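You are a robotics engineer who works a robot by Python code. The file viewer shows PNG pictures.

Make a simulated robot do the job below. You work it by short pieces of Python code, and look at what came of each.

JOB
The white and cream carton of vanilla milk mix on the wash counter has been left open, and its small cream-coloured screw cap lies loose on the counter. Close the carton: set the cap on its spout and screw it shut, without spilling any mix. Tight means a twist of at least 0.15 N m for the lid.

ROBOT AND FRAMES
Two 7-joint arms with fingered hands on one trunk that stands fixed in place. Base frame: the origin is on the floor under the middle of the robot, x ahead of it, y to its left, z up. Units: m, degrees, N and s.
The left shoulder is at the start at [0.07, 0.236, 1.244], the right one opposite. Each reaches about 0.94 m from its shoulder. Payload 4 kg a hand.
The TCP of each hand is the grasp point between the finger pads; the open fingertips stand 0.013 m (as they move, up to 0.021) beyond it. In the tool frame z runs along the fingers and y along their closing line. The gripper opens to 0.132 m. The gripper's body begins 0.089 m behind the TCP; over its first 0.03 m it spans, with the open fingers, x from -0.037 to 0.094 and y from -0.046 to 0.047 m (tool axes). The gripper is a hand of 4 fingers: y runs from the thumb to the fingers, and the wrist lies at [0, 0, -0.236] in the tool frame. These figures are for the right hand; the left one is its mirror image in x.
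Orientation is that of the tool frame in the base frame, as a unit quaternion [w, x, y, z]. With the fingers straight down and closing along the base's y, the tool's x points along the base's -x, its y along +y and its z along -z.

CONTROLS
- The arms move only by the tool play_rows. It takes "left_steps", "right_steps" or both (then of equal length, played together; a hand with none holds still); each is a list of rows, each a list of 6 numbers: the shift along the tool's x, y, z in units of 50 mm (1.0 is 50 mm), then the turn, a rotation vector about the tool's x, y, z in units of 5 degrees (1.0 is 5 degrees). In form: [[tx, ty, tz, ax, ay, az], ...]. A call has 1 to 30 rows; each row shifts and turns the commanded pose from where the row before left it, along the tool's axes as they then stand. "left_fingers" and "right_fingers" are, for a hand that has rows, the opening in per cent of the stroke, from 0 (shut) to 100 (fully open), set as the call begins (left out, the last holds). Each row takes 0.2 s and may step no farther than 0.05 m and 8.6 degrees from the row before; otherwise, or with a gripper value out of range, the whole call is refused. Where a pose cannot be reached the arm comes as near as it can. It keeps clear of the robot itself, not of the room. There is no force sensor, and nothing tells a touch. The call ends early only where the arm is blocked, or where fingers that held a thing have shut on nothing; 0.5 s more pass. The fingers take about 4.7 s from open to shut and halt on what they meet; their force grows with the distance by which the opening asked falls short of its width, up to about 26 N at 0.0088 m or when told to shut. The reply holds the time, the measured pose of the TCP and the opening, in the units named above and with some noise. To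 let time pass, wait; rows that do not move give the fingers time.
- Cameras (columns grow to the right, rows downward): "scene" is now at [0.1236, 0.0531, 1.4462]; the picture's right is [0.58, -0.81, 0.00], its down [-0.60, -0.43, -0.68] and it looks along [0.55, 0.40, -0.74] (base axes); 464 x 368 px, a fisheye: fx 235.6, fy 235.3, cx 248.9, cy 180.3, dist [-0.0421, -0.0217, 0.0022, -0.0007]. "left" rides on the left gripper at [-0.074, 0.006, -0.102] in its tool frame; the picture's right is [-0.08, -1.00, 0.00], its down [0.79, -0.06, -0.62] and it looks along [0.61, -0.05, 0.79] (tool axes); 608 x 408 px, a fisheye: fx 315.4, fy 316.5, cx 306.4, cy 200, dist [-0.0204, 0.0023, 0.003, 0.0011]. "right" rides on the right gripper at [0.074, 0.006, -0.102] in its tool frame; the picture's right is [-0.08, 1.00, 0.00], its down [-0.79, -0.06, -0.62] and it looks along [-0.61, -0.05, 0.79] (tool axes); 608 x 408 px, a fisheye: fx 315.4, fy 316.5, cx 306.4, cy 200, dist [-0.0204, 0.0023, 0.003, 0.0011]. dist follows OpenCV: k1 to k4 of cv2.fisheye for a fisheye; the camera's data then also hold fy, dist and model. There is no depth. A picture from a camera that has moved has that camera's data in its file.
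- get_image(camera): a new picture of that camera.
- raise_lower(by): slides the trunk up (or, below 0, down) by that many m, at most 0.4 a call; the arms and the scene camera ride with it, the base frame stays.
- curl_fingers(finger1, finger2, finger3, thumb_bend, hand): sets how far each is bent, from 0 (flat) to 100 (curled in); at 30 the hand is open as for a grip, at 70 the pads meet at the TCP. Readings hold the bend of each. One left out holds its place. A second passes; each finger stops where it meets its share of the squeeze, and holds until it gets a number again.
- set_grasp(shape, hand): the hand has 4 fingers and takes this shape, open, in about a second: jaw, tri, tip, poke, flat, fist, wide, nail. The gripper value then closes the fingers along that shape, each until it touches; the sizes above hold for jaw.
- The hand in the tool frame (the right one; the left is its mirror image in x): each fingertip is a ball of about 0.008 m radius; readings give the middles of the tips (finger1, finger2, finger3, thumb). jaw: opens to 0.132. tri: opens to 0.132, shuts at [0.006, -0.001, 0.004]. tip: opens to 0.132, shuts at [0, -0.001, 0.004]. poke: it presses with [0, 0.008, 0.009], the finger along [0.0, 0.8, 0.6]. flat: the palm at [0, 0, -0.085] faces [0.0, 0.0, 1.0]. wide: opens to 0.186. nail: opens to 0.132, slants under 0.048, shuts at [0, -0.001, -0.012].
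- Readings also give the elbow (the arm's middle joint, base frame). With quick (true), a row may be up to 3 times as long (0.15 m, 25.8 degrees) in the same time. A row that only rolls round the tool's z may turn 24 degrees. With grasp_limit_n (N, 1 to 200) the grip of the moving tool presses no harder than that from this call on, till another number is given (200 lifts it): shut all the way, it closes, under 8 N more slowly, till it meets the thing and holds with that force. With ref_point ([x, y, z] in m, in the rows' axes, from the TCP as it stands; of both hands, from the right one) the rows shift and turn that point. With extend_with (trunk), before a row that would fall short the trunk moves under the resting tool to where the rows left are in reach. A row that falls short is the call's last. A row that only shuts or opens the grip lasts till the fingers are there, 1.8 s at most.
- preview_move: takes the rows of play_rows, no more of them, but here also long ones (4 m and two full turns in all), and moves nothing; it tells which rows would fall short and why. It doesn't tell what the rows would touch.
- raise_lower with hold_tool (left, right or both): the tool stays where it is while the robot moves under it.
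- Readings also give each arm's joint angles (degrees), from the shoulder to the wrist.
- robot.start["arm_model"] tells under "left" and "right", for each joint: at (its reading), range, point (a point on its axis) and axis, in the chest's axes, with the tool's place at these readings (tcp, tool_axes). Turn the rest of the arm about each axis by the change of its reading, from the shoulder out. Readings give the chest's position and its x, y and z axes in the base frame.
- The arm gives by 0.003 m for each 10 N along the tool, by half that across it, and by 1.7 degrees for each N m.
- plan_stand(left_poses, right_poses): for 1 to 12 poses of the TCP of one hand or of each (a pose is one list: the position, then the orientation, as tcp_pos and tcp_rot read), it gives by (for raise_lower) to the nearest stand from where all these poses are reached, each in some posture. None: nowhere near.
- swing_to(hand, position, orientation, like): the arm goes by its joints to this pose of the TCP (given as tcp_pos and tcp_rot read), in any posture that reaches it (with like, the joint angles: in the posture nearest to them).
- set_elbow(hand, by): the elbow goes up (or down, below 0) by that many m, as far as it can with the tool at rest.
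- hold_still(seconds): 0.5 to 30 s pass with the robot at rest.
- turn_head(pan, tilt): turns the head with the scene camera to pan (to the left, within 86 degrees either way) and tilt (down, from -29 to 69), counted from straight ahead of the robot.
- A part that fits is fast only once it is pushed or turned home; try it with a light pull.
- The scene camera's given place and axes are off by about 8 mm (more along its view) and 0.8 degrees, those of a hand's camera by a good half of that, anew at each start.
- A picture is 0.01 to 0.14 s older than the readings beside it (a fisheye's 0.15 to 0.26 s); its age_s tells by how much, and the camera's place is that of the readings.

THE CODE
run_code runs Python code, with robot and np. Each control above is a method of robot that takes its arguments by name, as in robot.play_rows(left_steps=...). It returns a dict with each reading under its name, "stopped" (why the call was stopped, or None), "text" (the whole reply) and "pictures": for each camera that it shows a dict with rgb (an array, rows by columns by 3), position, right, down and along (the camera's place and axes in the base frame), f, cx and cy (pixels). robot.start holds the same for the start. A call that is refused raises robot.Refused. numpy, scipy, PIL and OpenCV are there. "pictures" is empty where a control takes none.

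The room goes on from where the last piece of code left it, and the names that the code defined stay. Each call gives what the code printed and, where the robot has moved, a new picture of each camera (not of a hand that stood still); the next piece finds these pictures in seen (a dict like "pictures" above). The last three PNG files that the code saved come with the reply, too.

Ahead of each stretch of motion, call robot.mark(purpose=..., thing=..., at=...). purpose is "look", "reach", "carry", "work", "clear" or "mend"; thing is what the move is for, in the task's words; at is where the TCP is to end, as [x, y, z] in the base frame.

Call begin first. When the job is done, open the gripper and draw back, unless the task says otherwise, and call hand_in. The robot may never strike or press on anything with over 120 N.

Request:
begin()

```text
The code runs in /workdir/runs/start0.
t: 0.0
left_tcp_pos: [0.3503, 0.4365, 1.2371]
left_tcp_rot: [-0.001, -0.001, 1.0, -0.001]
left_opening: 0.1321
left_shape: jaw
left_bend: [30.0, 30.0, 30.0, 30.0]
left_fingertips: [[-0.0231, 0.0746, 0.0049], [0.0, 0.0737, 0.0053], [0.0225, 0.0741, 0.0051], [0.0003, -0.0763, 0.004]]
left_joint angles: [11.6, 145.4, 1.7, 114.2, -76.3, 55.5, -153.7]
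left_elbow: [0.0426, 0.4322, 1.5297]
right_tcp_pos: [0.4849, 0.0027, 1.3128]
right_tcp_rot: [0.0, -0.001, 1.0, 0.0]
right_opening: 0.1318
right_shape: jaw
right_bend: [30.0, 30.0, 30.0, 30.0]
right_fingertips: [[0.0227, 0.0739, 0.0057], [-0.0003, 0.0747, 0.0048], [-0.0225, 0.074, 0.0049], [0.0002, -0.0751, 0.0045]]
right_joint angles: [155.6, -8.0, -130.6, 69.3, -83.8, 76.5, 54.8]
right_elbow: [0.2283, -0.161, 1.5439]
trunk travel left (down, up): [-0.723, 0.217]
chest position: [0.0024, 0.0009, 1.244]
chest axes: [[1.0, 0.0004, -0.0023], [-0.0004, 1.0, -0.0017], [0.0023, 0.0017, 1.0]]
head pan, tilt: [35.8, 47.2]
at 0 s; pictures: scene, right, left
```

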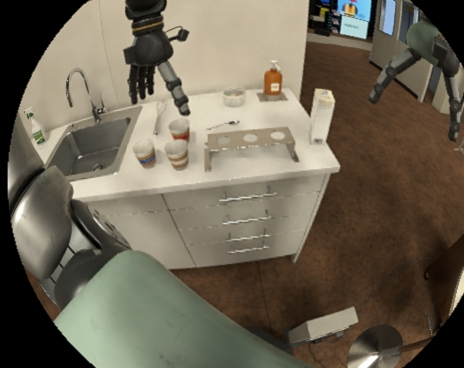

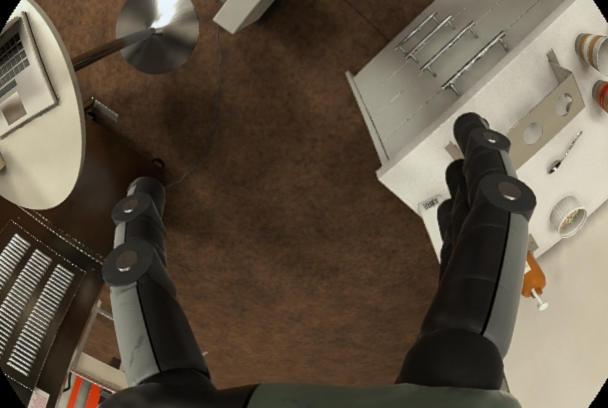

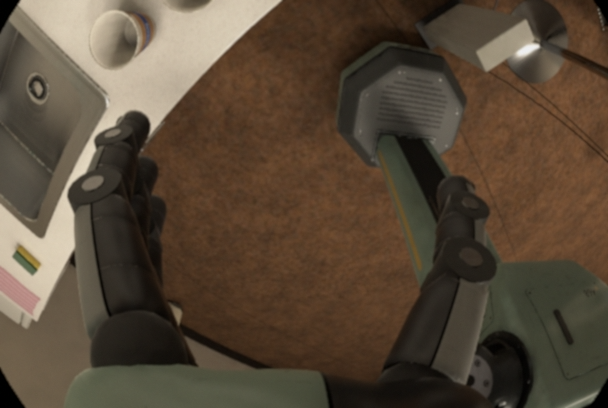

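```python
import cv2
from PIL import Image
print(robot.start.keys())
for k,v in robot.start.items():
    if k not in('pictures',): print(k,v)
for c,p in robot.start['pictures'].items():
    print(c,{k:v for k,v in p.items() if k!='rgb'})
def save(p,name,box=None,s=3):
    im=p['rgb'] if isinstance(p,dict) else p
    if box: im=im[box[1]:box[3],box[0]:box[2]]
    im=cv2.resize(im,None,fx=s,fy=s,interpolation=cv2.INTER_CUBIC)
    Image.fromarray(im).save(name)
P0=robot.start['pictures']
save(P0['scene'],'a.png',(120,40,360,200),6)
save(P0['right'],'b.png',(360,0,608,330),4)
```

```text
dict_keys(['stopped', 'text', 't', 'left_tcp_pos', 'left_tcp_rot', 'left_opening', 'left_shape', 'left_bend', 'left_fingertips', 'left_joint angles', 'left_elbow', 'right_tcp_pos', 'right_tcp_rot', 'right_opening', 'right_shape', 'right_bend', 'right_fingertips', 'right_joint angles', 'right_elbow', 'trunk travel left (down, up)', 'chest position', 'chest axes', 'head pan, tilt', 'pictures', 'arm_model'])
stopped None
text t: 0.0
left_tcp_pos: [0.3503, 0.4365, 1.2371]
left_tcp_rot: [-0.001, -0.001, 1.0, -0.001]
left_opening: 0.1321
left_shape: jaw
left_bend: [30.0, 30.0, 30.0, 30.0]
left_fingertips: [[-0.0231, 0.0746, 0.0049], [0.0, 0.0737, 0.0053], [0.0225, 0.0741, 0.0051], [0.0003, -0.0763, 0.004]]
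left_joint angles: [11.6, 145.4, 1.7, 114.2, -76.3, 55.5, -153.7]
left_elbow: [0.0426, 0.4322, 1.5297]
right_tcp_pos: [0.4849, 0.0027, 1.3128]
right_tcp_rot: [0.0, -0.001, 1.0, 0.0]
right_opening: 0.1318
right_shape: jaw
right_bend: [30.0, 30.0, 30.0, 30.0]
right_fingertips: [[0.0227, 0.0739, 0.0057], [-0.0003, 0.0747, 0.0048], [-0.0225, 0.074, 0.0049], [0.0002, -0.0751, 0.0045]]
right_joint angles: [155.6, -8.0, -130.6, 69.3, -83.8, 76.5, 54.8]
right_elbow: [0.2283, -0.161, 1.5439]
trunk travel left (down, up): [-0.723, 0.217]
chest position: [0.0024, 0.0009, 1.244]
chest axes: [[1.0, 0.0004, -0.0023], [-0.0004, 1.0, -0.0017], [0.0023, 0.0017, 1.0]]
head pan, tilt: [35.8, 47.2]
t 0.0
left_tcp_pos [0.3503, 0.4365, 1.2371]
left_tcp_rot [-0.001, -0.001, 1.0, -0.001]
left_opening 0.1321
left_shape jaw
left_bend [30.0, 30.0, 30.0, 30.0]
left_fingertips [[-0.0231, 0.0746, 0.0049], [0.0, 0.0737, 0.0053], [0.0225, 0.0741, 0.0051], [0.0003, -0.0763, 0.004]]
left_joint angles [11.6, 145.4, 1.7, 114.2, -76.3, 55.5, -153.7]
left_elbow [0.0426, 0.4322, 1.5297]
right_tcp_pos [0.4849, 0.0027, 1.3128]
right_tcp_rot [0.0, -0.001, 1.0, 0.0]
right_opening 0.1318
right_shape jaw
right_bend [30.0, 30.0, 30.0, 30.0]
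right_fingertips [[0.0227, 0.0739, 0.0057], [-0.0003, 0.0747, 0.0048], [-0.0225, 0.074, 0.0049], [0.0002, -0.0751, 0.0045]]
right_joint angles [155.6, -8.0, -130.6, 69.3, -83.8, 76.5, 54.8]
right_elbow [0.2283, -0.161, 1.5439]
trunk travel left (down, up) [-0.723, 0.217]
chest position [0.0024, 0.0009, 1.244]
chest axes [[1.0, 0.0004, -0.0023], [-0.0004, 1.0, -0.0017], [0.0023, 0.0017, 1.0]]
head pan, tilt [35.8, 47.2]
arm_model {'left': {'at': [11.6, 145.4, 1.66, 114.25, -76.28, 55.45, -153.7], 'range': [[-66.0, 170.0], [-23.0, 147.0], [-147.0, 147.0], [2.0, 144.0], [-84.0, 84.0], [-115.0, 115.0], [-172.0, 172.0]], 'point': [[0.0671, 0.1602, 0.0007], [0.0671, 0.2334, 0.0008], [0.0497, 0.2924, 0.0849], [0.0396, 0.4294, 0.288], [0.3158, 0.374, 0.2771], [0.3446, 0.432, 0.2328], [0.3448, 0.4322, 0.1778]], 'axis': [[0.0, -1.0, -0.0017], [0.9791, -0.0003, 0.2033], [0.1673, -0.5664, -0.8069], [0.1437, 0.8237, -0.5484], [-0.248, -0.5065, -0.8258], [-0.8966, 0.4428, -0.0023], [-0.0037, -0.0024, 1.0]], 'slides': [False, False, False, False, False, False, False], 'tcp': [0.3455, 0.4326, -0.0035], 'tool_axes': [[-1.0, -0.0004, -0.0037], [-0.0004, 1.0, 0.0023], [0.0037, 0.0024, -1.0]]}, 'right': {'at': [155.57, -8.03, -130.58, 69.27, -83.84, 76.51, 54.82], 'range': [[-66.0, 170.0], [-23.0, 147.0], [-147.0, 147.0], [2.0, 144.0], [-84.0, 84.0], [-115.0, 115.0], [-172.0, 172.0]], 'point': [[0.0671, -0.1644, 0.0002], [0.0671, -0.2376, 0.0], [0.1096, -0.2232, 0.0941], [0.2259, -0.166, 0.3022], [0.4161, 0.0406, 0.3271], [0.4786, -0.0032, 0.3089], [0.4788, -0.0031, 0.2539]], 'axis': [[0.0, -1.0, -0.0017], [0.9114, 0.0007, -0.4115], [0.4075, 0.1382, 0.9027], [-0.7296, 0.6437, 0.2308], [0.1867, -0.1372, 0.9728], [0.5758, 0.8176, 0.0048], [0.0042, 0.0029, -1.0]], 'slides': [False, False, False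, False, False, False, False], 'tcp': [0.4796, -0.0026, 0.0726], 'tool_axes': [[-1.0, -0.0005, -0.0042], [-0.0005, 1.0, 0.0029], [0.0042, 0.0029, -1.0]]}}
scene {'position': array([0.1236, 0.0531, 1.4462]), 'right': array([ 0.585, -0.811,  0.   ]), 'down': array([-0.5969, -0.4306, -0.677 ]), 'along': array([ 0.5491,  0.396 , -0.736 ]), 'f': 235.6, 'cx': 248.9, 'cy': 180.3, 'fy': 235.3, 'dist': array([-0.0421, -0.0217,  0.0022, -0.0007]), 'model': 'fisheye', 'age_s': 0.22}
right {'position': array([0.4115, 0.0082, 1.4144]), 'right': array([ 7.74e-02,  9.97e-01, -5.00e-04]), 'down': array([ 0.7849, -0.0606,  0.6167]), 'along': array([ 0.6148, -0.0481, -0.7872]), 'f': 315.4, 'cx': 306.4, 'cy': 200.0, 'fy': 316.5, 'dist': array([-0.0204,  0.0023,  0.003 ,  0.0011]), 'model': 'fisheye', 'age_s': 0.204}
left {'position': array([0.4254, 0.4431, 1.3396]), 'right': array([ 0.0795, -0.9968,  0.0025]), 'down': array([-0.785 , -0.0609,  0.6165]), 'along': array([-0.6144, -0.051 , -0.7873]), 'f': 315.4, 'cx': 306.4, 'cy': 200.0, 'fy': 316.5, 'dist': array([-0.0204,  0.0023,  0.003 ,  0.0011]), 'model': 'fisheye', 'age_s': 0.227}
at 0 s; pictures: a.png, b.png
```

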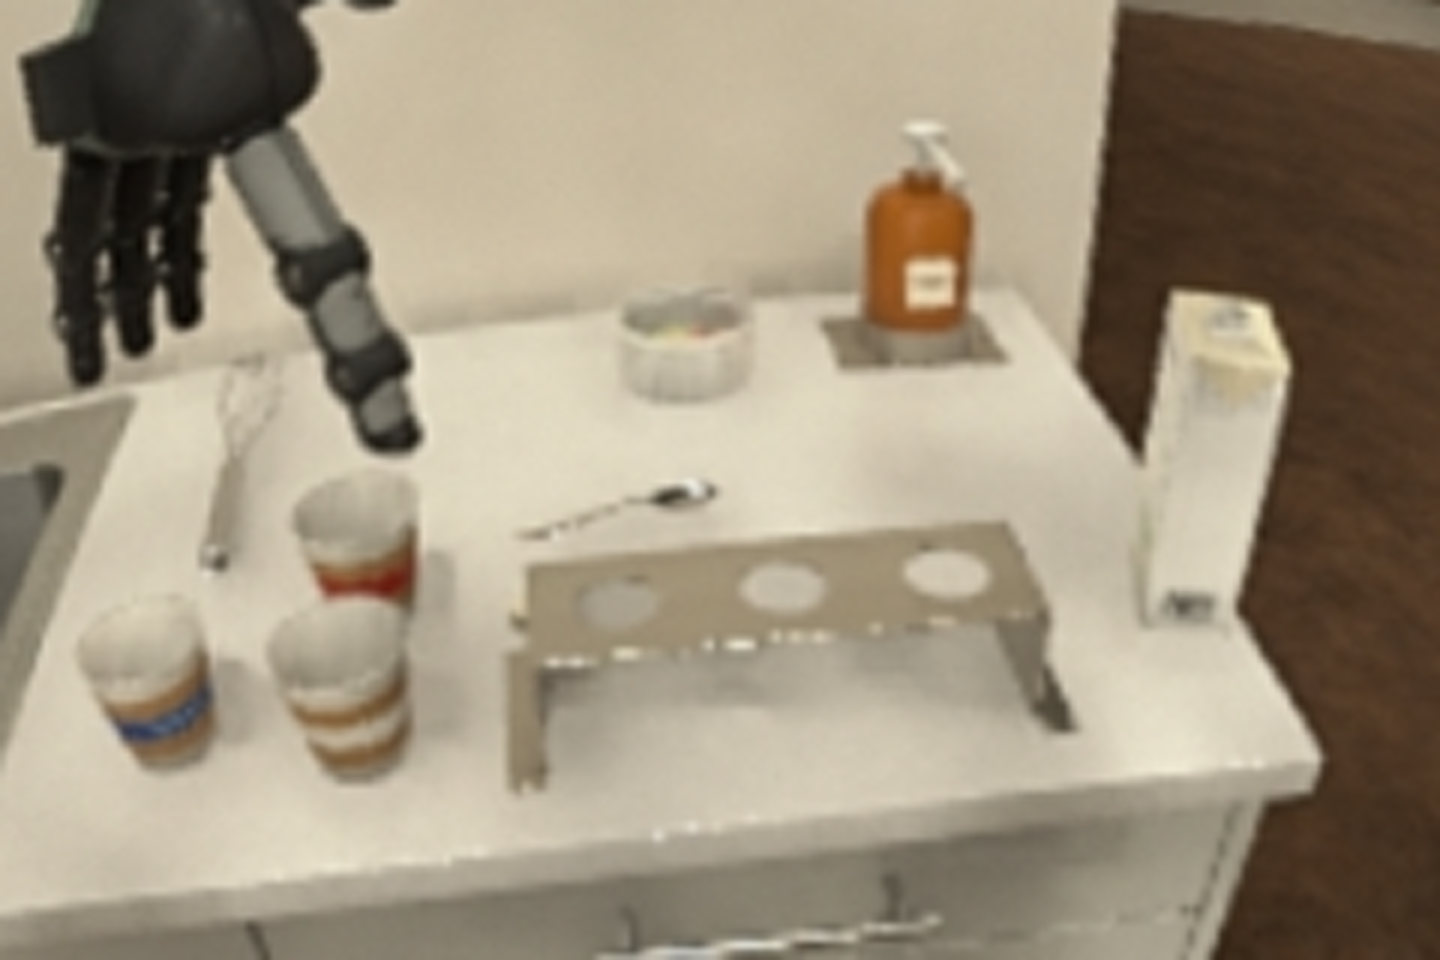

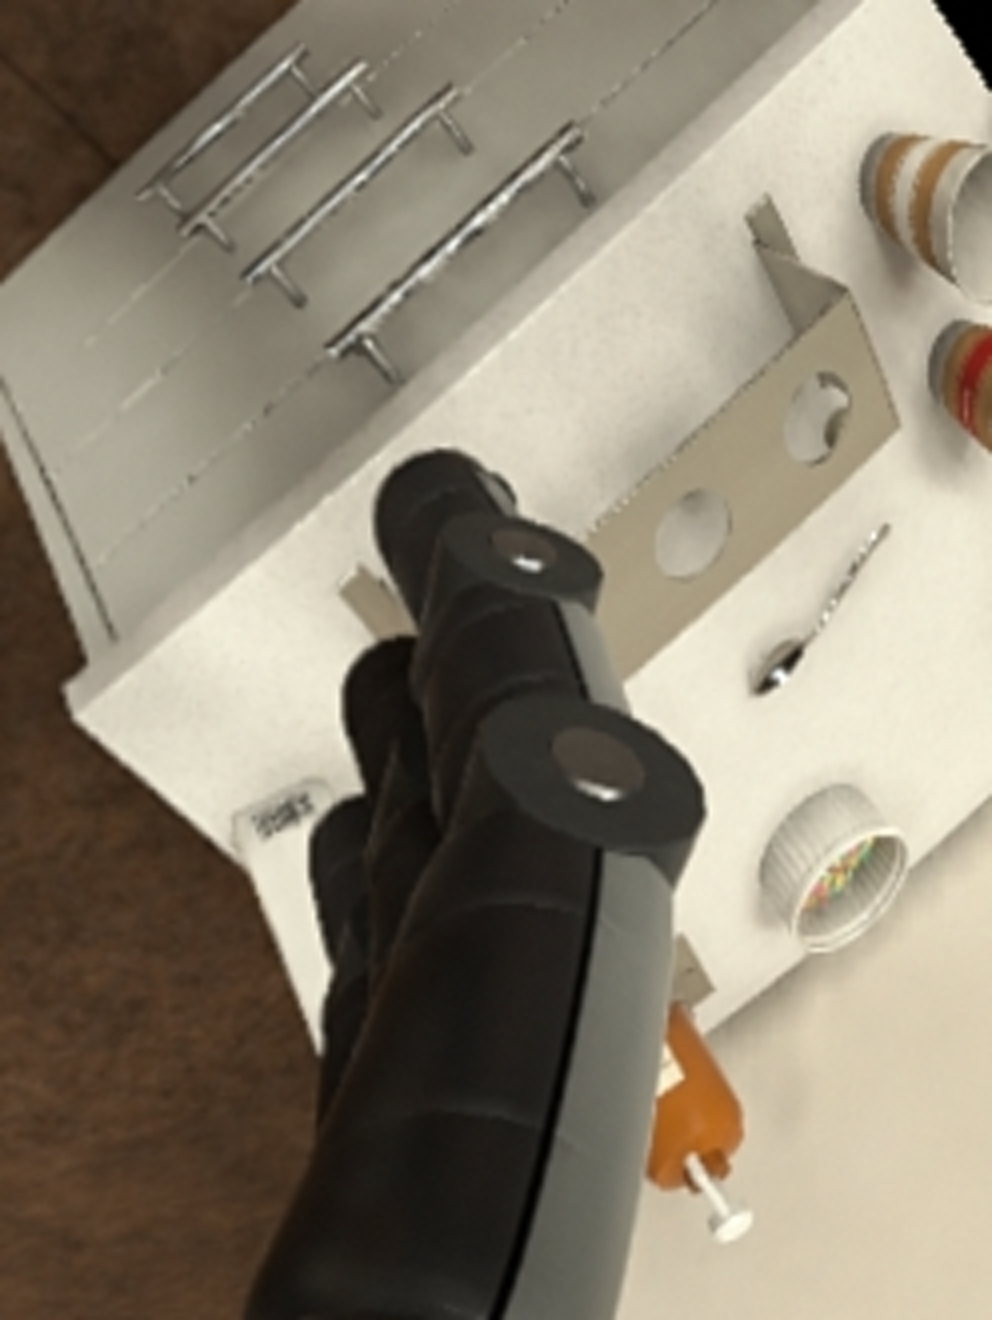

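```python
from scipy.spatial.transform import Rotation as Rot
def ray(p,u,v):
    x=(u-p['cx'])/p['f']; y=(v-p['cy'])/p['fy']
    rd=np.hypot(x,y); k=p['dist']; th=rd
    for _ in range(20):
        f=th*(1+k[0]*th**2+k[1]*th**4+k[2]*th**6+k[3]*th**8)-rd
        th-=f/(1+3*k[0]*th**2+5*k[1]*th**4+7*k[2]*th**6+9*k[3]*th**8)
    s=np.sin(th)/max(rd,1e-9)
    d=np.array(p['right'])*x*s+np.array(p['down'])*y*s+np.array(p['along'])*np.cos(th)
    return np.array(p['position']),d/np.linalg.norm(d)
def proj(p,X):
    d=np.array(X,float)-p['position']
    x,y,z=d@p['right'],d@p['down'],d@p['along']
    r=np.hypot(x,y); th=np.arctan2(r,z); k=p['dist']
    rd=th*(1+k[0]*th**2+k[1]*th**4+k[2]*th**6+k[3]*th**8)
    return np.stack([p['cx']+p['f']*rd*x/np.maximum(r,1e-9),p['cy']+p['fy']*rd*y/np.maximum(r,1e-9)],-1)
def onz(p,u,v,z):
    o,d=ray(p,u,v); return o+d*(z-o[2])/d[2]
def tri(*obs):
    A=np.zeros((3,3));b=np.zeros(3)
    rs=[ray(*o) for o in obs]
    for o,d in rs:
        M=np.eye(3)-np.outer(d,d);A+=M;b+=M@o
    X=np.linalg.solve(A,b)
    return X,[float(np.linalg.norm(np.cross(X-o,d))) for o,d in rs]
def snap(c,n=6):
    ps=[robot.get_image(camera=c)['pictures'][c] for _ in range(n)]
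    p=dict(ps[-1]); p['rgb']=np.mean([q['rgb'].astype(float) for q in ps],0).round().astype(np.uint8)
    for k in('position','right','down','along'): p[k]=np.mean([q[k] for q in ps],0)
    return p
S0=snap('scene',8);R0=snap('right');L0=snap('left')
save(S0,'a.png',None,3)
save(S0,'b.png',(190,70,350,190),9)
save(L0,'c.png',(0,0,304,340),4)
print(tri((S0,339.5,166),(R0,378.5,179)))
print(tri((S0,234,122),(R0,555,167)))
print(tri((S0,250.3,138),(R0,533.3,133.3)))
print(tri((S0,274.2,61.7),(R0,542.5,305.5)))
print(tri((S0,318,141),(R0,431,203.5)))
```

```text
(array([0.76627492, 0.12433916, 0.90749863]), [0.0008271936315064775, 0.0008271936315065206])
(array([0.75346002, 0.58263266, 0.90877262]), [0.0015919305357302016, 0.0015919305357298258])
(array([0.63288042, 0.41410701, 0.9733218 ]), [0.0010505284316363848, 0.0010505284316365438])
(array([1.06410313, 0.58524258, 1.09441143]), [0.0023215799452236444, 0.0023215799452235347])
(array([0.82125235, 0.23881197, 0.92803759]), [0.0008925389296458534, 0.0008925389296458923])
at 0 s; pictures: a.png, b.png, c.png
```

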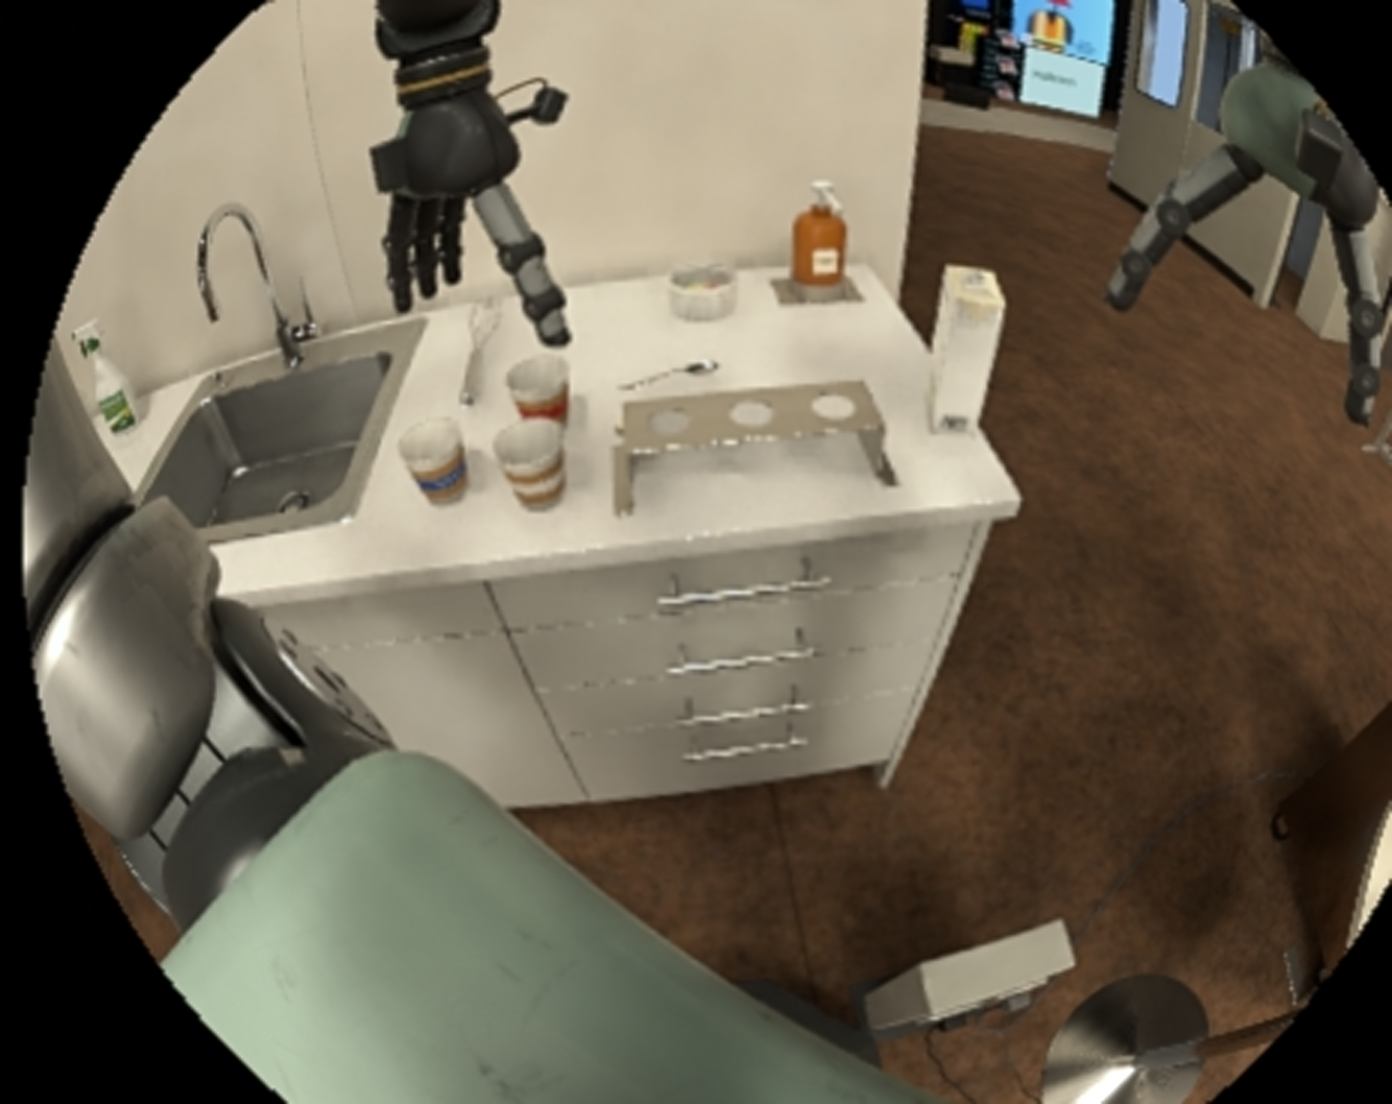

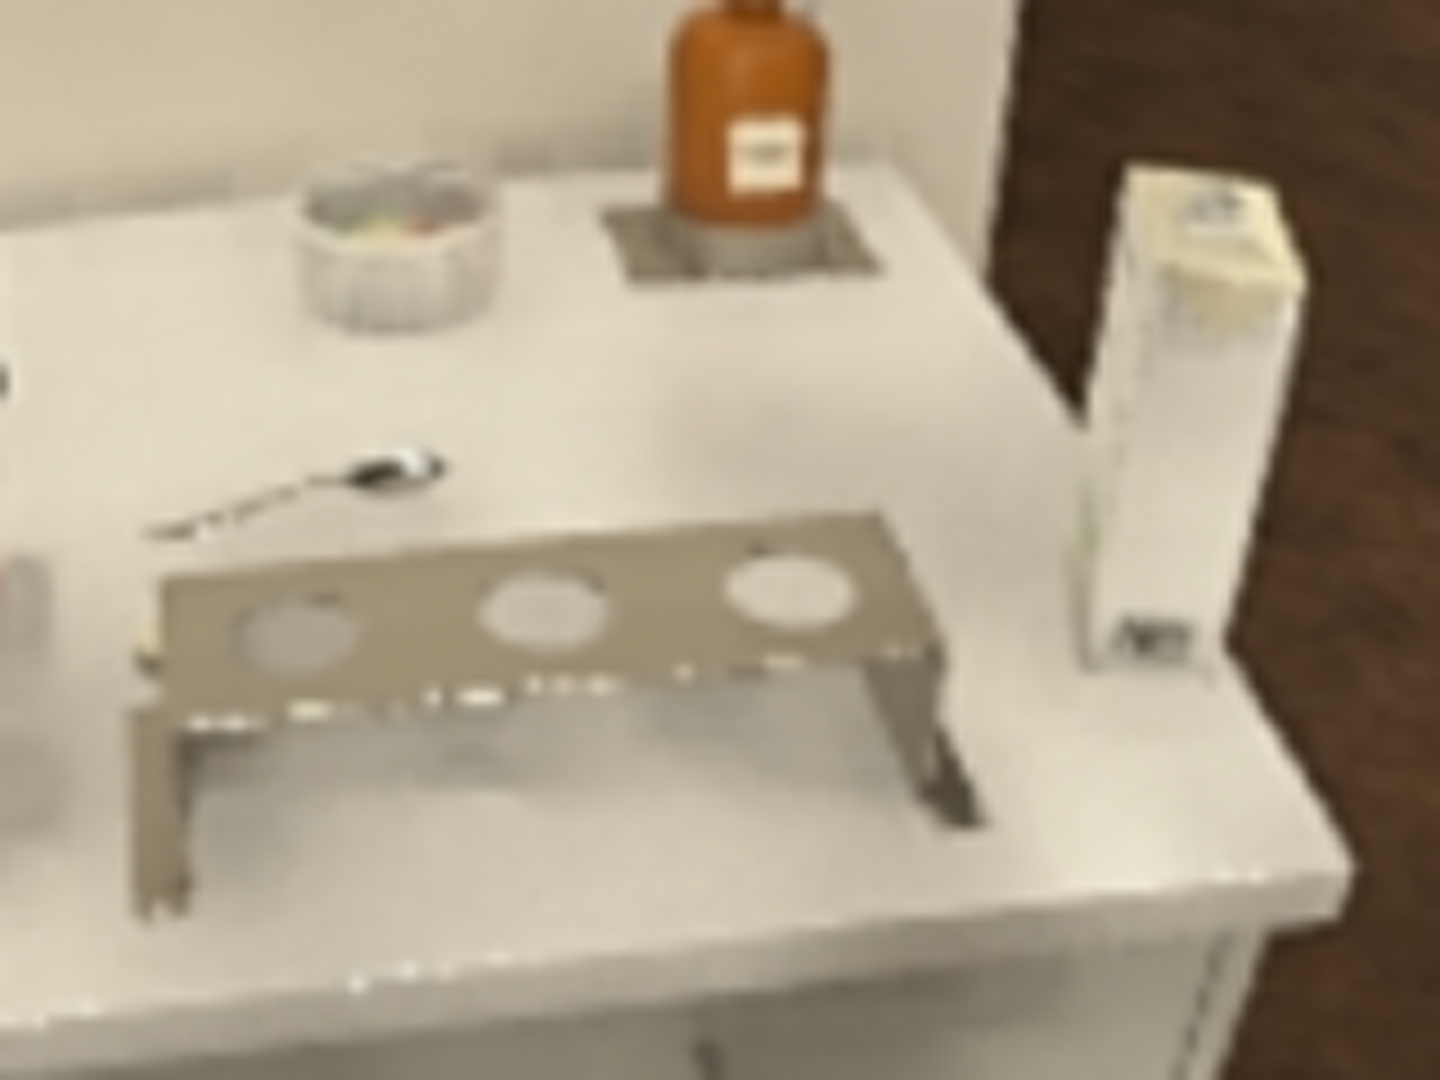

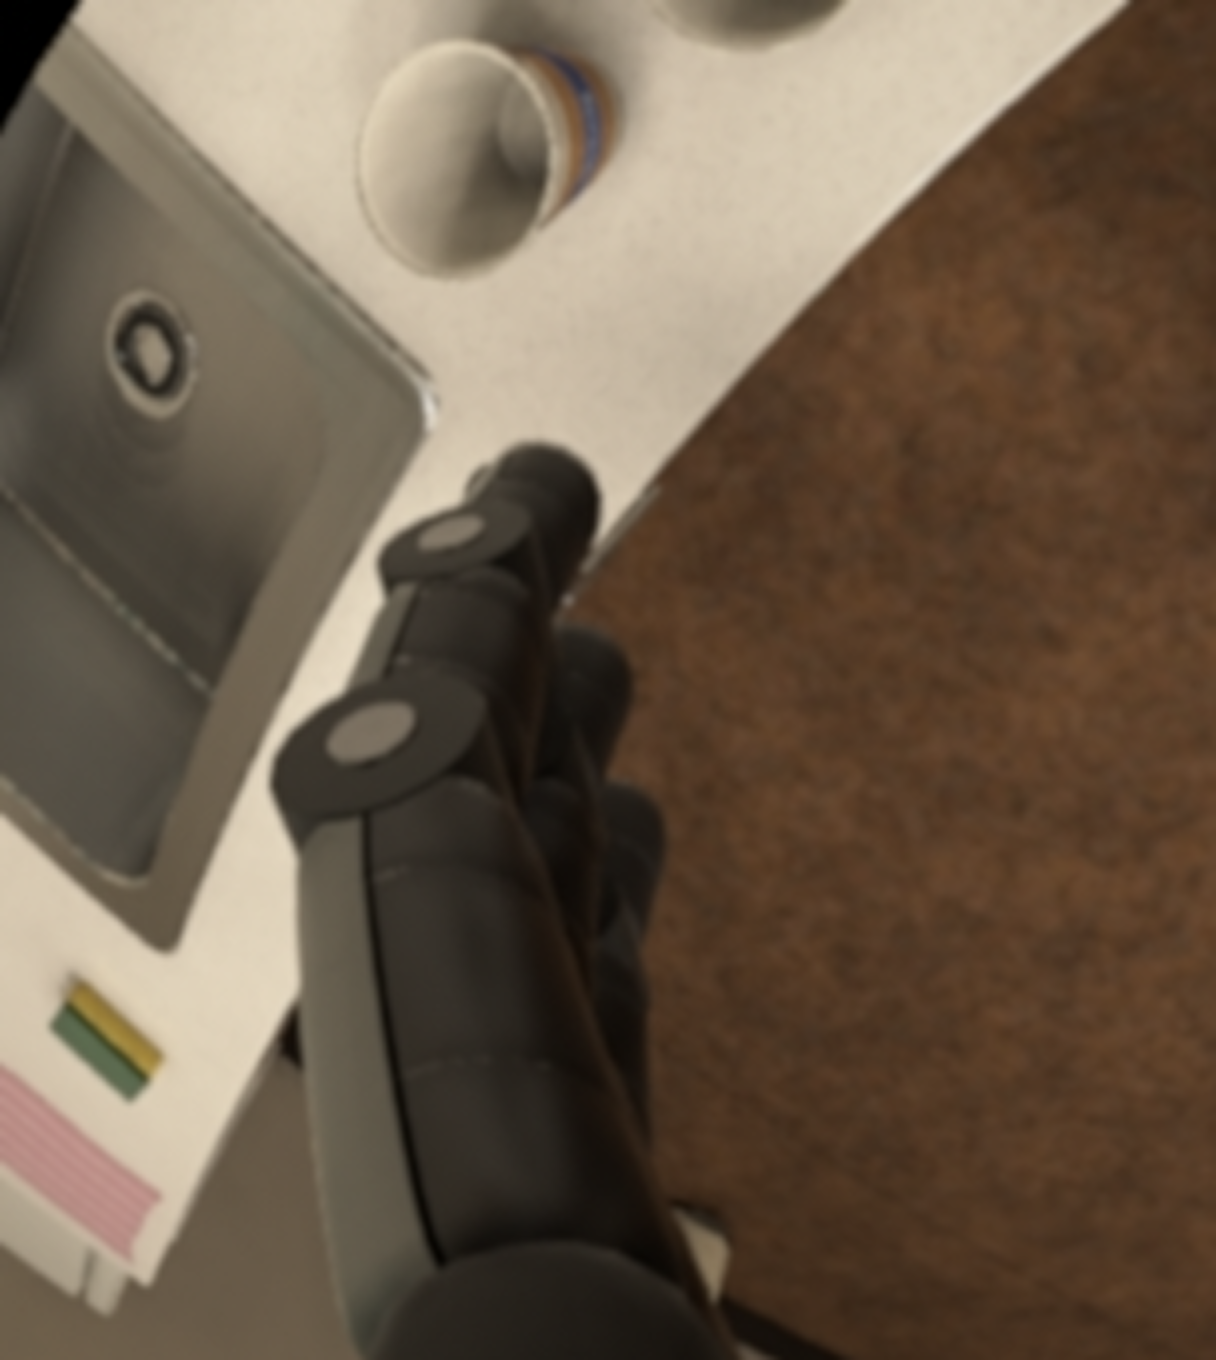

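```python
save(R0,'a.png',(520,40,608,160),10)
print(onz(S0,206.5,142,0.91), onz(R0,568.5,103,0.91))
Z=0.905
for n,(u,v),z in [('stand BL',(207.6,134),.973),('stand FL',(209.5,150),.973),('stand BR',(287.5,127),.973),('stand FR',(294,142),.973),('foot FL',(207,171),Z),('foot BL',(206,148.5),Z),('foot FR',(298,161),Z),('cart L',(311,144),Z),('cart R',(324.5,144.5),Z),('red cup base',(182,144),Z),('cup2',(179.5,166),Z),('spoon end',(207,129),Z),('front edge',(150,191),Z),('corner',(339.5,166),Z),('back corner',(289,88),Z)]:
    print(n,onz(S0,u,v,z).round(3))
def top(p,z,xr=(0.3,1.1),yr=(0.05,0.85),s=1200):
    xs=np.arange(xr[1],xr[0],-1/s);ys=np.arange(yr[1],yr[0],-1/s)
    X,Y=np.meshgrid(xs,ys,indexing='ij')
    uv=proj(p,np.stack([X,Y,np.full_like(X,z)],-1)).astype(np.float32)
    return cv2.remap(p['rgb'],uv[...,0],uv[...,1],cv2.INTER_CUBIC)
Image.fromarray(np.hstack([top(S0,Z),top(R0,Z)])).save('b.png')
for z in (1.08,1.1,1.11,1.12,1.13): print(z,onz(S0,324.6,92.5,z),onz(S0,319,99,z),onz(S0,334.5,100.5,z),onz(S0,315,88.5,z),onz(S0,331,90,z))
```

```text
[0.58883097 0.58386866 0.91      ] [0.58618783 0.55812015 0.91      ]
stand BL [0.569 0.55  0.973]
stand FL [0.509 0.485 0.973]
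stand BR [0.768 0.348 0.973]
stand FR [0.703 0.288 0.973]
foot FL [0.481 0.48  0.905]
foot BL [0.564 0.563 0.905]
foot FR [0.7   0.26  0.905]
cart L [0.817 0.263 0.905]
cart R [0.849 0.218 0.905]
red cup base [0.531 0.661 0.905]
cup2 [0.442 0.576 0.905]
spoon end [0.658 0.648 0.905]
front edge [0.304 0.574 0.905]
corner [0.77  0.125 0.905]
back corner [1.215 0.569 0.905]
1.08 [0.92741065 0.28202363 1.08      ] [0.85590212 0.27771306 1.08      ] [0.89017387 0.22901735 1.08      ] [0.93332319 0.32470455 1.08      ] [0.97293016 0.27074686 1.08      ]
1.1 [0.88351056 0.26952097 1.1       ] [0.81590747 0.26544583 1.1       ] [0.84830747 0.21940963 1.1       ] [0.88910018 0.30987088 1.1       ] [0.92654403 0.25886009 1.1       ]
1.11 [0.86156051 0.26326964 1.11      ] [0.79591014 0.25931221 1.11      ] [0.82737427 0.21460577 1.11      ] [0.86698868 0.30245404 1.11      ] [0.90335096 0.2529167  1.11      ]
1.12 [0.83961047 0.25701832 1.12      ] [0.77591281 0.25317859 1.12      ] [0.80644106 0.20980191 1.12      ] [0.84487718 0.29503721 1.12      ] [0.88015789 0.24697331 1.12      ]
1.13 [0.81766042 0.25076699 1.13      ] [0.75591548 0.24704497 1.13      ] [0.78550786 0.20499805 1.13      ] [0.82276568 0.28762037 1.13      ] [0.85696482 0.24102993 1.13      ]
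at 0 s; pictures: a.png, b.png
```

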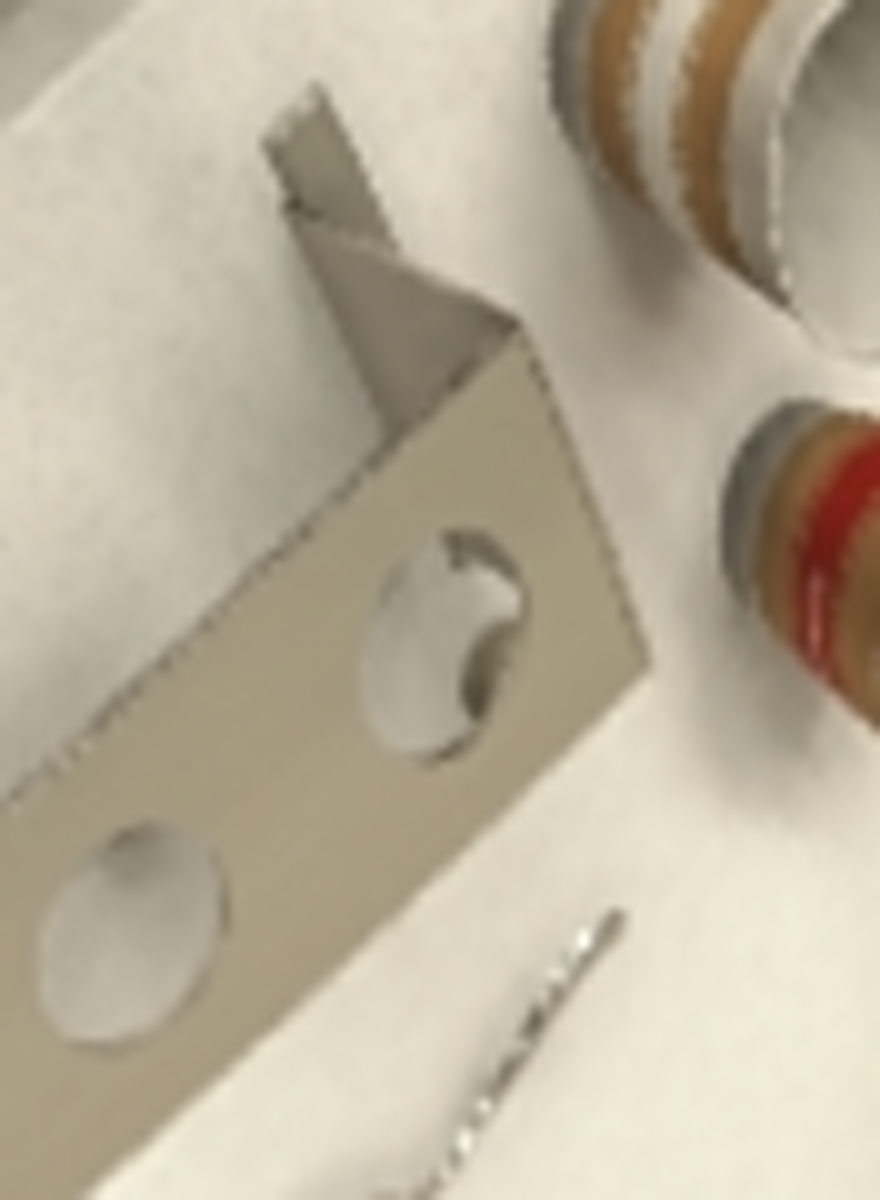

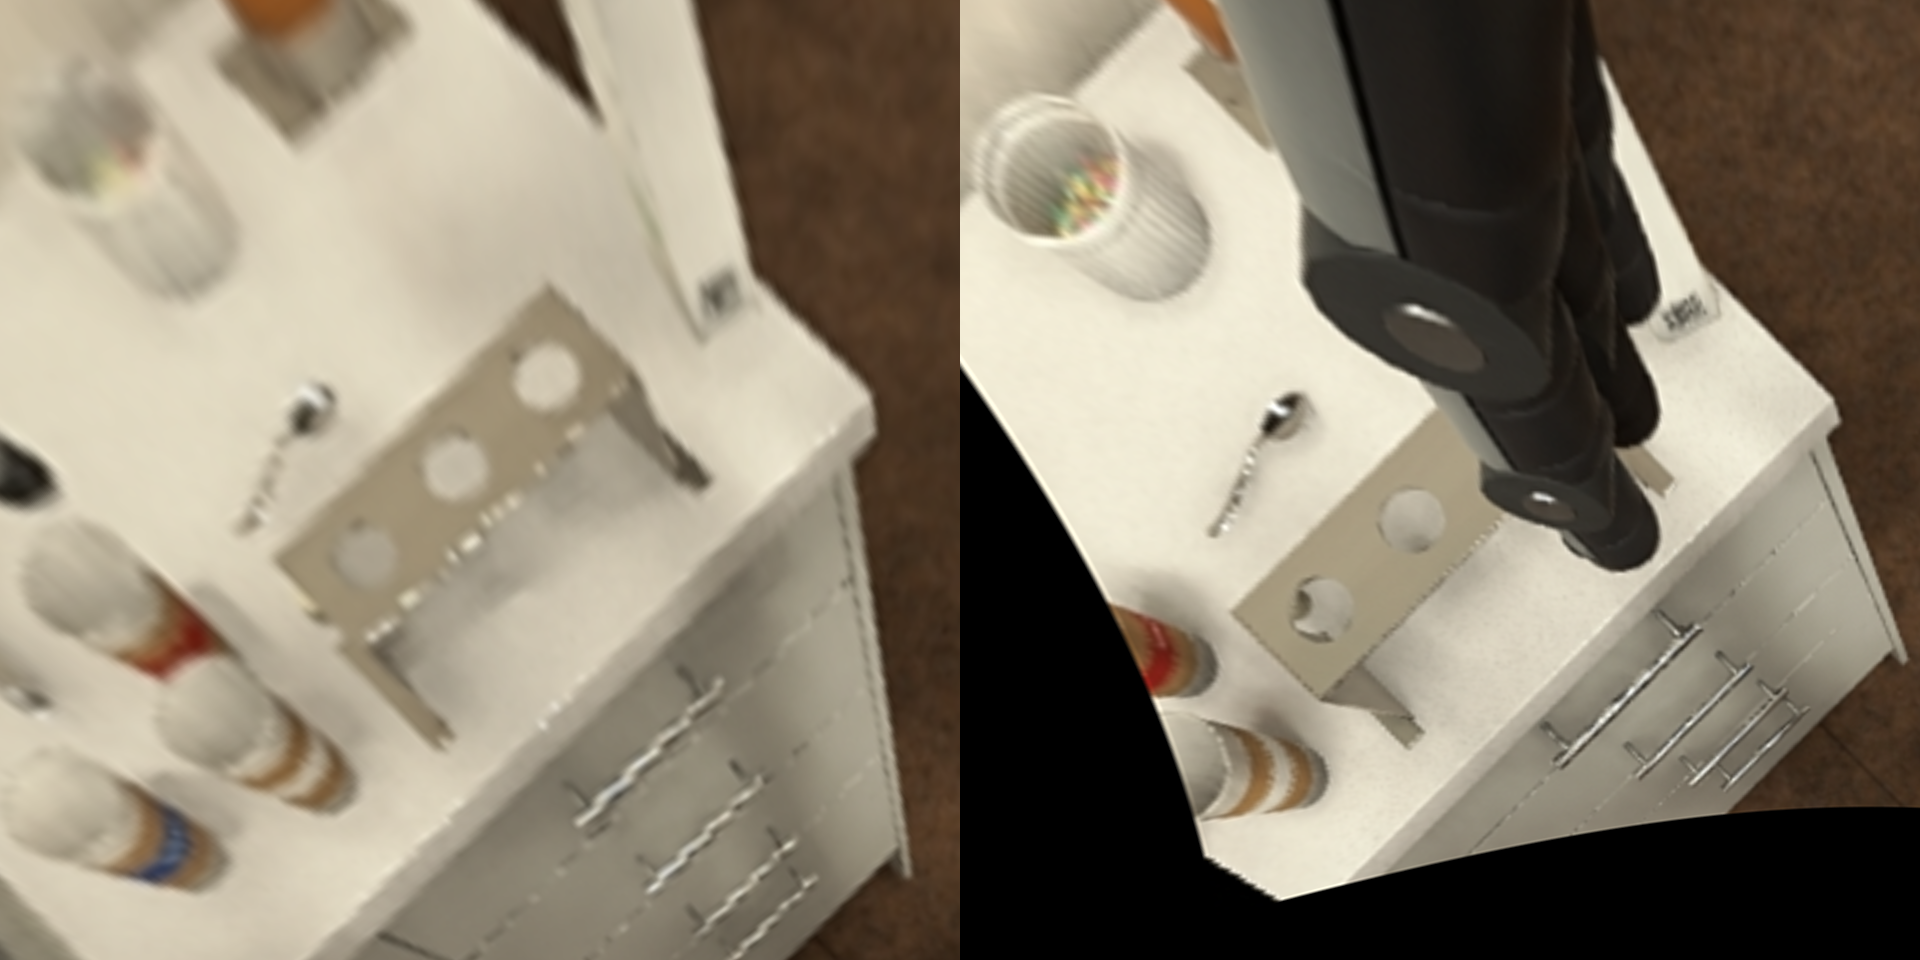

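```python
from scipy.optimize import least_squares
AM=robot.start['arm_model']
CH=np.array(robot.start['chest position'])
def fk(h,q,ch=CH,pts=False):
    m=AM[h];R=np.eye(3);t=np.zeros(3);P=[]
    for i in range(7):
        a=np.array(m['axis'][i]);a/=np.linalg.norm(a);p=np.array(m['point'][i])
        P.append(R@p+t+ch)
        Ri=Rot.from_rotvec(a*np.radians(q[i]-m['at'][i])).as_matrix()
        t=t+R@(p-Ri@p);R=R@Ri
    X=R@np.array(m['tcp'])+t+ch;T=R@np.array(m['tool_axes']).T
    return (X,T,np.array(P)) if pts else (X,T)
def ik(h,X,T,q0,ch=CH):
    rg=np.array(AM[h]['range'])
    q0=np.clip(q0,rg[:,0]+.01,rg[:,1]-.01)
    def f(q):
        x,t=fk(h,q,ch);return np.r_[(x-X)*1000,np.degrees(Rot.from_matrix(t@T.T).as_rotvec())*3,(q-q0)*0.003]
    r=least_squares(f,q0,bounds=(rg[:,0],rg[:,1]),max_nfev=80)
    return r.x,np.linalg.norm(r.fun[:3]),np.linalg.norm(r.fun[3:6])/3
def q2R(q): return Rot.from_quat([q[1],q[2],q[3],q[0]]).as_matrix()
def R2q(R):
    q=Rot.from_matrix(R).as_quat();return [float(q[3]),float(q[0]),float(q[1]),float(q[2])]
def side(yaw,pitch=0):
    a,b=np.radians([yaw,pitch]);z=np.array([np.cos(a)*np.cos(b),np.sin(a)*np.cos(b),-np.sin(b)]);y=np.array([np.sin(a),-np.cos(a),0])
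    return np.column_stack([np.cross(y,z),y,z])
def down(yaw): return Rot.from_euler('z',yaw,degrees=True).as_matrix()@np.diag([-1.,1,-1])
def pose(X,T): return [float(v) for v in X]+R2q(T)
np.set_printoptions(precision=4,suppress=True,linewidth=150)
for d in (0.0,0.015,0.025,0.035,0.045):
    X=np.array([0.833,0.24,1.04])+d*np.array([.81,.58,0])
    print(d,robot.plan_stand(right_poses=[pose(X,side(35))])['text'])
for x in (0.86,0.78,0.76,0.74,0.70):
    print(x,robot.plan_stand(left_poses=[pose([x,0.24,1.12],down(0))])['text'])
rng=np.random.default_rng(0)
for d in (0.015,0.035,0.05):
  X=np.array([0.833,0.24,1.04])+d*np.array([.81,.58,0])
  for dz in (0,-0.1,-0.2):
    q,e1,e2=ik('right',X,side(35),np.array(AM['right']['at']),CH+[0,0,dz]);print(d,dz,q.round(0),round(e1,1),round(e2,1))
```

```text
0.0 by: -0.2
0.015 by: None
0.025 by: None
0.035 by: None
0.045 by: None
0.86 by: None
0.78 by: None
0.76 by: None
0.74 by: 0.1
0.7 by: 0.1
0.015 0 [ 65. -23. -59.  16.  10.   6. 136.] 2.2 0.3
0.015 -0.1 [ 66. -16. -53.  39.   3. -10. 131.] 0.0 0.0
0.015 -0.2 [ 76. -13. -58.  43.  -3. -18. 144.] 0.0 0.0
0.035 0 [ 67. -23. -65.  16.   9.   4. 142.] 18.7 2.4
0.035 -0.1 [ 74. -23. -62.  18.   5.  -1. 144.] 0.0 0.0
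0.035 -0.2 [ 80. -19. -56.  29.  -2. -11. 142.] 0.0 0.0
0.05 0 [ 69. -23. -69.  15.   8.   2. 147.] 31.8 3.6
0.05 -0.1 [ 79. -23. -85.  16.   7.  -3. 168.] 13.4 1.0
0.05 -0.2 [ 88. -23. -83.  16.  -0.  -4. 172.] 6.2 0.0
at 0 s; pictures: scene
```

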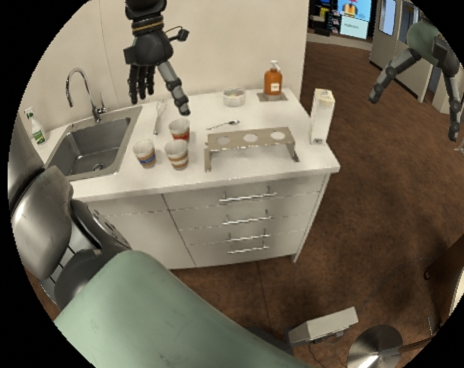

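```python
def rows_between(X0,T0,X1,T1,n):
    rv=Rot.from_matrix(T0.T@T1).as_rotvec();rows=[];T=T0.copy()
    for i in range(n):
        rows.append(list(T.T@(X1-X0)/n/0.05)+list(np.degrees(rv)/n/5));T=T@Rot.from_rotvec(rv/n).as_matrix()
    return [[float(v) for v in r] for r in rows]
st=robot.start
XR,TR=np.array(st['right_tcp_pos']),q2R(st['right_tcp_rot'])
XL,TL=np.array(st['left_tcp_pos']),q2R(st['left_tcp_rot'])
for d in (0.01,0.02,0.03,0.04):
    X=np.array([0.833,0.24,1.04+0.2])+d*np.array([.81,.58,0])
    Xa=X-0.14*np.array([.81,.58,0])
    r=robot.preview_move(right_steps=rows_between(XR,TR,Xa,side(35),22)+rows_between(Xa,side(35),X,side(35),7))
    print(d,r['text'])
```

```text
0.01 every row is in reach
right fingertips at the last pose, as now bent (base frame): [[0.887, 0.185, 1.264], [0.887, 0.185, 1.241], [0.887, 0.185, 1.218], [0.801, 0.307, 1.241]]
0.02 every row is in reach
right fingertips at the last pose, as now bent (base frame): [[0.895, 0.191, 1.265], [0.895, 0.191, 1.242], [0.895, 0.191, 1.219], [0.809, 0.312, 1.242]]
0.03 every row is in reach
right fingertips at the last pose, as now bent (base frame): [[0.903, 0.196, 1.264], [0.903, 0.196, 1.241], [0.903, 0.196, 1.218], [0.817, 0.318, 1.241]]
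0.04 every row is in reach
right fingertips at the last pose, as now bent (base frame): [[0.912, 0.202, 1.265], [0.912, 0.202, 1.242], [0.912, 0.202, 1.219], [0.826, 0.324, 1.242]]
at 0 s; pictures: scene
```

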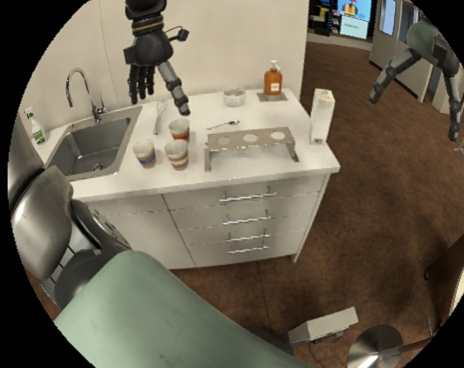

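```python
CMD={'left':[XL.copy(),down(0)],'right':[XR.copy(),down(0)]}
def ease(n,a=0.25):
    t=(np.arange(n)+.5)/n; v=np.minimum(1,np.minimum(t,1-t)/a); v=np.sin(v*np.pi/2)
    return np.cumsum(v)/v.sum()
def line(h,X1,T1,n,via=None):
    X0,T0=CMD[h];X1=np.array(X1,float);T1=T0 if T1 is None else T1
    rv=Rot.from_matrix(T0.T@T1).as_rotvec();out=[]
    for s in ease(n):
        X=X0+(X1-X0)*s if via is None else (1-s)**2*X0+2*s*(1-s)*np.array(via)+s*s*X1
        out.append((X,T0@Rot.from_rotvec(rv*s).as_matrix()))
    return out
def torows(h,path):
    X,T=CMD[h];rows=[]
    for X1,T1 in path:
        rows.append([float(v) for v in np.r_[T.T@(X1-X)/0.05,np.degrees(Rot.from_matrix(T.T@T1).as_rotvec())/5]]);X,T=X1,T1
    return rows
def show(r,hs=('left','right')):
    print('t',r['t'],'stopped',r['stopped'],'chest',r.get('chest position'))
    for h in hs:
        X=np.array(r[h+'_tcp_pos']);T=q2R(r[h+'_tcp_rot'])
        print(h,X,'err mm',((X-CMD[h][0])*1000).round(1),'deg',np.degrees(Rot.from_matrix(T@CMD[h][1].T).as_rotvec()).round(2),'open',r[h+'_opening'],r[h+'_bend'],'\n   q',r[h+'_joint angles'],'elbow',r[h+'_elbow'],'\n   tips',r[h+'_fingertips'])
def play(left=None,right=None,preview=False,**kw):
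    global last
    a={}
    if left: a['left_steps']=torows('left',left)
    if right: a['right_steps']=torows('right',right)
    if preview:
        t=robot.preview_move(**a)['text'];print(t);return t
    r=robot.play_rows(**a,**kw)
    if left: CMD['left']=[left[-1][0].copy(),left[-1][1].copy()]
    if right: CMD['right']=[right[-1][0].copy(),right[-1][1].copy()]
    last=r;show(r)
    if r['stopped']: print(r['text'])
    return r
dirR=np.array([np.cos(np.radians(35)),np.sin(np.radians(35)),0])
pR=np.array([0.833,0.24,1.248])-0.09*dirR
pL=np.array([0.595,0.575,1.24])
pl=line('left',pL,down(46),26);pr=line('right',pR,side(35),26)
t=play(pl,pr,preview=True)
if 'every row is in reach' in t:
    robot.mark(purpose='reach',thing='cap and carton',at=[0.595,0.575,1.24])
    r=play(pl,pr,left_fingers=50)
```

```text
left hand would fall short: row 15, 16, 17, 18, 19, 20, 21, 22, 23, 25 (row 15: joint 2, 5 at its end (1 is at the shoulder); short by 0.008 m and 1.0 degrees; another posture of the arm reaches the last pose; with extend_with the robot looks for a place from which the rows are in reach)
left fingertips at the last pose, as now bent (base frame): [[0.557, 0.642, 1.235], [0.541, 0.626, 1.235], [0.525, 0.609, 1.235], [0.649, 0.522, 1.236]]
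right fingertips at the last pose, as now bent (base frame): [[0.805, 0.128, 1.273], [0.805, 0.128, 1.25], [0.805, 0.128, 1.227], [0.719, 0.25, 1.25]]
at 0 s; pictures: scene
```

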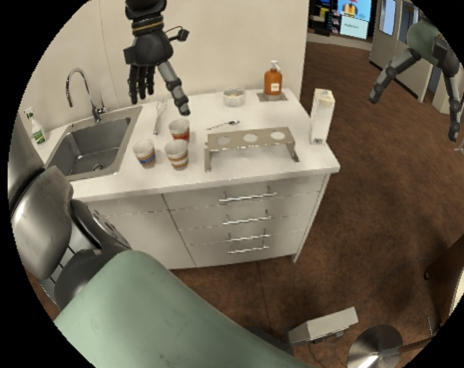

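```python
def sols(h,X,T,dz,n=40):
    rg=np.array(AM[h]['range']);out=[]
    for i in range(n):
        q,e1,e2=ik(h,np.array(X),T,rng.uniform(rg[:,0],rg[:,1]),CH+[0,0,dz])
        if e1<0.5 and e2<0.2:
            mg=np.min(np.minimum(q-rg[:,0],rg[:,1]-q)[:6]); out.append((mg,q,fk(h,q,CH+[0,0,dz],True)[2][3]))
    out.sort(key=lambda a:-a[0]);return out
for X,dz in [([0.595,0.575,0.915],-0.18),([0.595,0.575,1.03],-0.18),([0.73,0.23,1.12],0.0),([0.73,0.23,1.12],0.1),([0.73,0.23,1.12],-0.05),([0.65,0.28,1.12],-0.1)]:
    print(X,dz)
    s=sols('left',X,down(46),dz)
    for m,q,e in s[:4]+s[-2:]: print('  ',round(m),q.round(0),e.round(2))
for z in (1.2,1.16,1.12,1.095):
    print(z);play(line('left',[0.595,0.575,z],down(46),20),preview=True)
```

```text
[0.595, 0.575, 0.915] -0.18
   13 [123.  23. 134.  48.  66.  60. -26.] [0.34 0.39 1.22]
   10 [126.  22. 137.  53.  56.  62. -34.] [0.34 0.38 1.23]
   3 [118.  26. 130.  37.  81.  57. -11.] [0.34 0.41 1.19]
   0 [ -54.  147.   11.   47.  -68.   60. -130.] [0.32 0.42 1.22]
   0 [ -53.  147.   10.   47.  -68.   60. -130.] [0.32 0.42 1.22]
   0 [ -53.  147.   10.   47.  -68.   60. -130.] [0.32 0.42 1.22]
[0.595, 0.575, 1.03] -0.18
   0 [-50. 147. -22.  31.  64.  93. -19.] [0.31 0.43 1.23]
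   0 [-50. 147. -22.  31.  64.  93. -19.] [0.31 0.43 1.23]
   0 [-50. 147. -22.  31.  64.  93. -19.] [0.31 0.43 1.23]
   0 [-50. 147. -22.  31.  64.  93. -19.] [0.31 0.43 1.23]
   0 [-50. 147. -22.  31.  64.  93. -19.] [0.31 0.43 1.23]
   0 [-50. 147. -22.  31.  64.  93. -19.] [0.31 0.43 1.23]
[0.73, 0.23, 1.12] 0.0
   0 [  97.    5.   16.    2.  -61. -109. -167.] [0.41 0.27 1.32]
   0 [  94.   -5.  -22.    8.   63. -115.   79.] [0.41 0.2  1.3 ]
   0 [  97.   -6.  -16.    2.   61. -109.   80.] [0.41 0.19 1.32]
   0 [  94.   -5.  -22.    8.   63. -115.   79.] [0.41 0.2  1.3 ]
   0 [  94.    4.   22.    8.  -63. -115. -166.] [0.41 0.27 1.3 ]
   0 [  97.   -6.  -16.    2.   61. -109.   80.] [0.41 0.19 1.32]
[0.73, 0.23, 1.12] 0.1
   9 [  84.    5.   15.   11.  -71. -105. -160.] [0.42 0.27 1.34]
   8 [  83.    4.   17.   13.  -71. -107. -160.] [0.42 0.27 1.34]
   0 [ 89.  -7.  -4.   2.  69. -94.  74.] [0.41 0.19 1.37]
   8 [  83.    4.   17.   13.  -71. -107. -160.] [0.42 0.27 1.34]
   0 [ 89.  -7.  -4.   2.  69. -94.  74.] [0.41 0.19 1.37]
[0.73, 0.23, 1.12] -0.05
   0 [ 101.   -5.  -16.    2.   52. -112.   88.] [0.4  0.19 1.29]
   0 [  99.   -4.  -19.    6.   53. -115.   87.] [0.41 0.2  1.28]
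   0 [  99.   -4.  -19.    6.   53. -115.   87.] [0.41 0.2  1.28]
   0 [  99.   -4.  -19.    6.   53. -115.   87.] [0.41 0.2  1.28]
   0 [ 101.   -5.  -16.    2.   52. -112.   88.] [0.4  0.19 1.29]
   0 [ 101.   -5.  -16.    2.   52. -112.   88.] [0.4  0.19 1.29]
[0.65, 0.28, 1.12] -0.1
1.2
left hand would fall short: row 14, 15, 16, 17, 18 (row 14: joint 2, 5 at its end (1 is at the shoulder); short by 0.008 m and 1.0 degrees; another posture of the arm reaches the last pose; with extend_with the robot looks for a place from which the rows are in reach)
left fingertips at the last pose, as now bent (base frame): [[0.557, 0.642, 1.195], [0.541, 0.625, 1.195], [0.525, 0.609, 1.195], [0.649, 0.521, 1.196]]
1.16
left hand would fall short: row 17, 18 (row 17: joint 2, 5 at its end (1 is at the shoulder); short by 0.018 m and 3.0 degrees; another posture of the arm reaches the last pose; with extend_with the robot looks for a place from which the rows are in reach)
left fingertips at the last pose, as now bent (base frame): [[0.557, 0.642, 1.156], [0.541, 0.625, 1.156], [0.525, 0.609, 1.156], [0.649, 0.521, 1.157]]
1.12
left hand would fall short: row 18, 20 (row 18: joint 2, 5 at its end (1 is at the shoulder); short by 0.004 m and 0.0 degrees; another posture of the arm reaches the last pose; with extend_with the robot looks for a place from which the rows are in reach)
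left fingertips at the last pose, as now bent (base frame): [[0.557, 0.642, 1.116], [0.541, 0.625, 1.116], [0.525, 0.609, 1.116], [0.649, 0.521, 1.117]]
1.095
every row is in reach
left fingertips at the last pose, as now bent (base frame): [[0.557, 0.642, 1.09], [0.541, 0.625, 1.09], [0.525, 0.609, 1.09], [0.649, 0.521, 1.091]]
at 0 s; pictures: scene
```

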